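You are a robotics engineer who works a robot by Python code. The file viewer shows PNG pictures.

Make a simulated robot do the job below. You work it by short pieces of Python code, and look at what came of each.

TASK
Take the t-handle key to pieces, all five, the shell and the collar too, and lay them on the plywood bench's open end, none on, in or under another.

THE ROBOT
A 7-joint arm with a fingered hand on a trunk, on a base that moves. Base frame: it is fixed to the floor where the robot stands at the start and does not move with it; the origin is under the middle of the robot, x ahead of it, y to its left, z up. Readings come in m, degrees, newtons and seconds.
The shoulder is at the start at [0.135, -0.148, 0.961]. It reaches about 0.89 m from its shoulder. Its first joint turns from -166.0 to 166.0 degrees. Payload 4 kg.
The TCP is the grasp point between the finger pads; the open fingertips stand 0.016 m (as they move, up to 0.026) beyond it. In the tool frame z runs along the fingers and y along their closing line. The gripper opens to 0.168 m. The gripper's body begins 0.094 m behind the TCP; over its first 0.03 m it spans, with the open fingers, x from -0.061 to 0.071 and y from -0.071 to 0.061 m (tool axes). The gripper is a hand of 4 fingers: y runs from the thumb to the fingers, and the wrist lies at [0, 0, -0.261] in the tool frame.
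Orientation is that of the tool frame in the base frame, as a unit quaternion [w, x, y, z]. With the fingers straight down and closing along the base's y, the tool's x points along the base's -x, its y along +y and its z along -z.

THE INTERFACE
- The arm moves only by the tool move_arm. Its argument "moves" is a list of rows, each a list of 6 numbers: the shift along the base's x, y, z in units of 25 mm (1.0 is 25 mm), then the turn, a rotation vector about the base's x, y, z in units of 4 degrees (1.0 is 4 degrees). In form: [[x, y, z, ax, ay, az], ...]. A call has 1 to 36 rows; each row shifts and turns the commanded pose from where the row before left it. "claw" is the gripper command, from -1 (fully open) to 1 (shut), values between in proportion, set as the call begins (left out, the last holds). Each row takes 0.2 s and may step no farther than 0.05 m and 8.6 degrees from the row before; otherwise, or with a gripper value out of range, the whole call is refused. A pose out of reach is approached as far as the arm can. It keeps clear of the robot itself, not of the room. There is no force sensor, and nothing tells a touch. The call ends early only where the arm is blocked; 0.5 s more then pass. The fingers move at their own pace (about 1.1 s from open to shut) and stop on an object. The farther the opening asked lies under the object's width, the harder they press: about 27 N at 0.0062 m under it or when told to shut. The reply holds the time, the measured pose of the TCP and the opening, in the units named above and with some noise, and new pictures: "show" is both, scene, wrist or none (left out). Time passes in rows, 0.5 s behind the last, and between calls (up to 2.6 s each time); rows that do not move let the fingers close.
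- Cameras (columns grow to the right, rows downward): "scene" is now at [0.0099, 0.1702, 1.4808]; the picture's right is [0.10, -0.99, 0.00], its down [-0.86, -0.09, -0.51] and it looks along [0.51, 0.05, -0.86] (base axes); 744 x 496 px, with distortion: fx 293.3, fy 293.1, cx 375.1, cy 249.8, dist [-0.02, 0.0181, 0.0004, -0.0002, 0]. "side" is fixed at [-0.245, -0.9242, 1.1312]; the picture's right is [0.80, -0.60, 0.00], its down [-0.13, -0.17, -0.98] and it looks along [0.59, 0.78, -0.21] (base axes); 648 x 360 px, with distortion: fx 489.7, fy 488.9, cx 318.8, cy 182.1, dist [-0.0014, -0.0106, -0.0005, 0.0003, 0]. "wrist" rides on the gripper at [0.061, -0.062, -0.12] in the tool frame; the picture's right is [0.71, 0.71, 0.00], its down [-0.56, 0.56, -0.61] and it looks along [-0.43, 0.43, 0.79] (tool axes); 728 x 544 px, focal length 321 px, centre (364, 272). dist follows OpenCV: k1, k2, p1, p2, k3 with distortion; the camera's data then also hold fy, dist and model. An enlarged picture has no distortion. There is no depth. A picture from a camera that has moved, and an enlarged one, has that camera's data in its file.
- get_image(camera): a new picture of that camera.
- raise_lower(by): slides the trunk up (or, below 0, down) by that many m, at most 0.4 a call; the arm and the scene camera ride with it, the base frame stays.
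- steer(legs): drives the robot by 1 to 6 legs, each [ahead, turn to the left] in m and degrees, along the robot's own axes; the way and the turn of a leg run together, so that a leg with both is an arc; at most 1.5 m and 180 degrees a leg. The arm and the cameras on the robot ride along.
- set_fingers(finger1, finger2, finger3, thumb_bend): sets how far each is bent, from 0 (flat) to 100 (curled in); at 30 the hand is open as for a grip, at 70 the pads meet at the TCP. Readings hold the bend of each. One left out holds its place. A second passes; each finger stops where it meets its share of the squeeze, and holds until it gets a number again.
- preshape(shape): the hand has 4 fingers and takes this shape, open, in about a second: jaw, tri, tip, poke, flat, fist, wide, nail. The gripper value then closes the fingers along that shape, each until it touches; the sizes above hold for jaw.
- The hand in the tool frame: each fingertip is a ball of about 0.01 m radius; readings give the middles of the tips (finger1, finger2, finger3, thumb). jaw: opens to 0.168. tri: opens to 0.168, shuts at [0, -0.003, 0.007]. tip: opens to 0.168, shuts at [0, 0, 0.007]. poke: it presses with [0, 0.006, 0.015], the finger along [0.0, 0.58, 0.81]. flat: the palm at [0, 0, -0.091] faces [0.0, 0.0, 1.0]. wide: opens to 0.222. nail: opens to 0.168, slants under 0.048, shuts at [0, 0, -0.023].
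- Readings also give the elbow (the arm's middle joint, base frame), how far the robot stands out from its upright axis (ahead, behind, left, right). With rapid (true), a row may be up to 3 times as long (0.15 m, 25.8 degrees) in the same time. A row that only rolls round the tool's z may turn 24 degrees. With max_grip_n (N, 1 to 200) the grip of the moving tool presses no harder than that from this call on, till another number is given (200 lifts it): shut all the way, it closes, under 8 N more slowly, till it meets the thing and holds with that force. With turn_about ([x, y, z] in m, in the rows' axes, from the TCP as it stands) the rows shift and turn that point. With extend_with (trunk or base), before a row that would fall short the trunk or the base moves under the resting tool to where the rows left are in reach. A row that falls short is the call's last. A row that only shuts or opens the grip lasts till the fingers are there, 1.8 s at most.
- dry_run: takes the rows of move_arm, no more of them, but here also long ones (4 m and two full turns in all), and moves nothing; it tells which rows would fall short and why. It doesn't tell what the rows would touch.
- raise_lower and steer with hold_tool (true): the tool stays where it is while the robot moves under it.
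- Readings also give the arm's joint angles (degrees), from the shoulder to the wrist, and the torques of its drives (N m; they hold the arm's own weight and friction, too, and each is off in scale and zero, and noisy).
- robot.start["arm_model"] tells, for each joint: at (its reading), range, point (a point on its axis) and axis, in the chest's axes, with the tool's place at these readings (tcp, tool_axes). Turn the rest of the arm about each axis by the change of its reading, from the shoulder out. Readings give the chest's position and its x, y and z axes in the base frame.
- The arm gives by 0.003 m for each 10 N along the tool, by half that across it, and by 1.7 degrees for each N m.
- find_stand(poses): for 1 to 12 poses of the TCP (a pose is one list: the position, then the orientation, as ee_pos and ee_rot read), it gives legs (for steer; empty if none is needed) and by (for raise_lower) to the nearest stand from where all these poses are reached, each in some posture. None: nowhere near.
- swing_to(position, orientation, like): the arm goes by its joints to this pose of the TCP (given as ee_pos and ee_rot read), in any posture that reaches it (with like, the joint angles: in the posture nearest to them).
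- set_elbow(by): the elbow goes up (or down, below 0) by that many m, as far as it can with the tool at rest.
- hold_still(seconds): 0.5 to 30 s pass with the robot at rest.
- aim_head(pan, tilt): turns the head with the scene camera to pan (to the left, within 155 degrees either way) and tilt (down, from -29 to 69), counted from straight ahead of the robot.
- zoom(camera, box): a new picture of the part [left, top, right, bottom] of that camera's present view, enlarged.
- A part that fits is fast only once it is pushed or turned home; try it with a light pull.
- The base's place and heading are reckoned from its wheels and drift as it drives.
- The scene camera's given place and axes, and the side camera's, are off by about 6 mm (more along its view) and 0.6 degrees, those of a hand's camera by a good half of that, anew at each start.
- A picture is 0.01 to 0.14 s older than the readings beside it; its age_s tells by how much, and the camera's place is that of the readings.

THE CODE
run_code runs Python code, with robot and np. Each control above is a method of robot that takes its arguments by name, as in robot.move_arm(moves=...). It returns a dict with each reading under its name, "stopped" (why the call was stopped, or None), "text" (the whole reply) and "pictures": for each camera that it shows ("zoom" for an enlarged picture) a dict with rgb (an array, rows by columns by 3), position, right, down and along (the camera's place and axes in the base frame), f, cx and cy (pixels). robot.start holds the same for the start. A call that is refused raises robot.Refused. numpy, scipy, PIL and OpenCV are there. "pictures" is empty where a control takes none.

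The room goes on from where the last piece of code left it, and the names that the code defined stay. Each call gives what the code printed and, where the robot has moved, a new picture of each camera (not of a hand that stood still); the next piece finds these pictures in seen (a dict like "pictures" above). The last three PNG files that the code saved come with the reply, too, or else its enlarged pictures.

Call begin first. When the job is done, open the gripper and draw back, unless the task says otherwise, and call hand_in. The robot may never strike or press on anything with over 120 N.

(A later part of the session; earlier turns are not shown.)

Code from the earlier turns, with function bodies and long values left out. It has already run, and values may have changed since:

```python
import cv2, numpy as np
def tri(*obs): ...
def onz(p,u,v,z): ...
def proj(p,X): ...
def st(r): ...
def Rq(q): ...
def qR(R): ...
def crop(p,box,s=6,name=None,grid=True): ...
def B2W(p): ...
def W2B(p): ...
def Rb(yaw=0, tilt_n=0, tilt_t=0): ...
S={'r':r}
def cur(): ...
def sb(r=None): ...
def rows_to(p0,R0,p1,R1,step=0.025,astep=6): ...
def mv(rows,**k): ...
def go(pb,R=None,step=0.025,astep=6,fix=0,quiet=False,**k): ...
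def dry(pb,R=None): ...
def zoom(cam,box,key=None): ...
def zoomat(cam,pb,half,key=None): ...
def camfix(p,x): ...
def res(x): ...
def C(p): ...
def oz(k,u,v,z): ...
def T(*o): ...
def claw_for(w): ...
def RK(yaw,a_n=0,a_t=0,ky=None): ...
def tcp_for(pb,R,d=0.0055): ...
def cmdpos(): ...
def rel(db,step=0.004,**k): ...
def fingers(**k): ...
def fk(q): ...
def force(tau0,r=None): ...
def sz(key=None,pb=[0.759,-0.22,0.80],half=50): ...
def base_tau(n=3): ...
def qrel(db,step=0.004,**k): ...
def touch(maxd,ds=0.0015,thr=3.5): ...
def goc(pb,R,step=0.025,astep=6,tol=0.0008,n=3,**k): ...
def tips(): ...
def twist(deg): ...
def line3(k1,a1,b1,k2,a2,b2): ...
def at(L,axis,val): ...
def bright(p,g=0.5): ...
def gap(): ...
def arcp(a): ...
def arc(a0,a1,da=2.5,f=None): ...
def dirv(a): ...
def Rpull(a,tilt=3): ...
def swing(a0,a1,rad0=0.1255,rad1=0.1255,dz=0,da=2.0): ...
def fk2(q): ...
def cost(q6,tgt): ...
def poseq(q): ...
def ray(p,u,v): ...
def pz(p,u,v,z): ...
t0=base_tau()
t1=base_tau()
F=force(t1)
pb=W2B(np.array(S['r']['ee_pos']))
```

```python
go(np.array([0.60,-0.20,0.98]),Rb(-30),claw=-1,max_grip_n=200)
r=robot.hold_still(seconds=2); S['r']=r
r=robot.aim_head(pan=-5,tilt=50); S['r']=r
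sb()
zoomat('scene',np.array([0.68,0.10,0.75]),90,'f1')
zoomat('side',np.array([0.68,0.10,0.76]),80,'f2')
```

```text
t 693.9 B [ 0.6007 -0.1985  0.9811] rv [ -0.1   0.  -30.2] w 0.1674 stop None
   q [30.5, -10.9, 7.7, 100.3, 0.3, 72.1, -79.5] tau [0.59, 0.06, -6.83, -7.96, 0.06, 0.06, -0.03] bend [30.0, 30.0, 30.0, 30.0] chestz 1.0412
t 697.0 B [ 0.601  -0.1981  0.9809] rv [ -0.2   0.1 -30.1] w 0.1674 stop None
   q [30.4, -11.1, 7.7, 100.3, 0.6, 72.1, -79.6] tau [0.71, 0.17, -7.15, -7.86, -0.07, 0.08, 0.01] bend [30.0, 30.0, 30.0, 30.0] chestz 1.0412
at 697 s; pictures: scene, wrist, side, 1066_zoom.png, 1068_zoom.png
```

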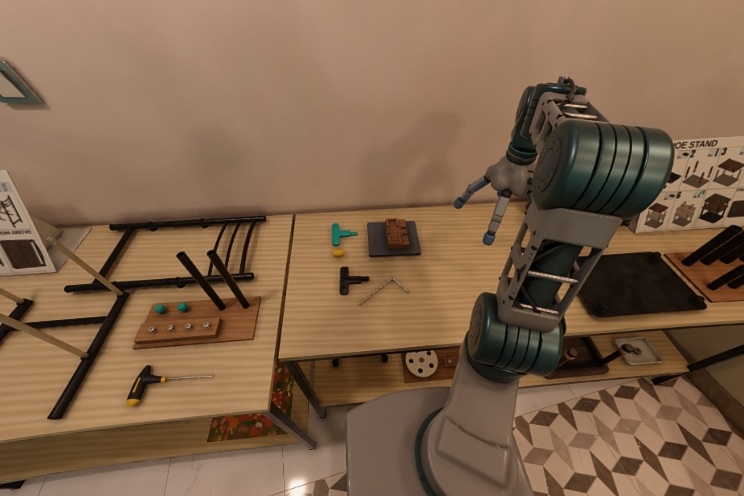

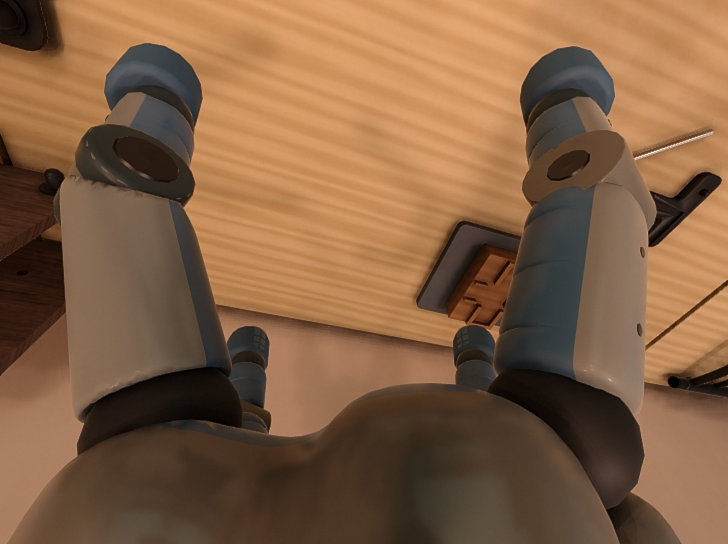

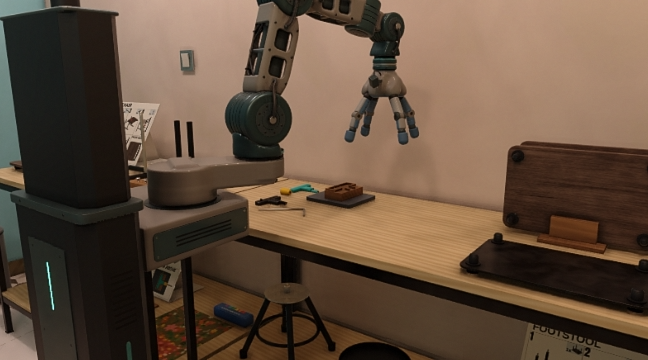

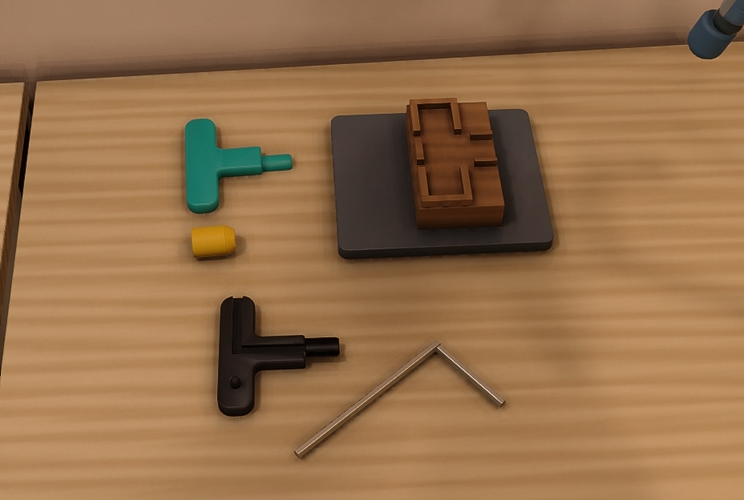

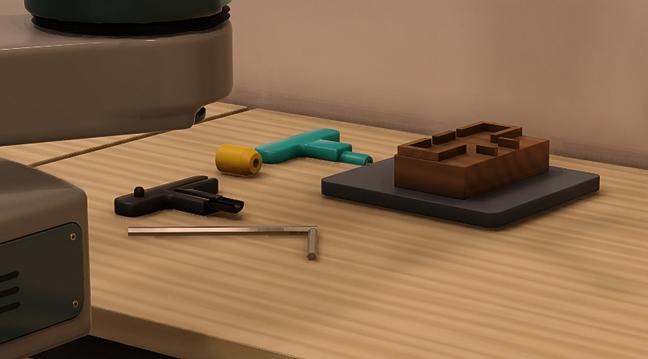

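Request:
hand_in()

```text
Handed in.
```

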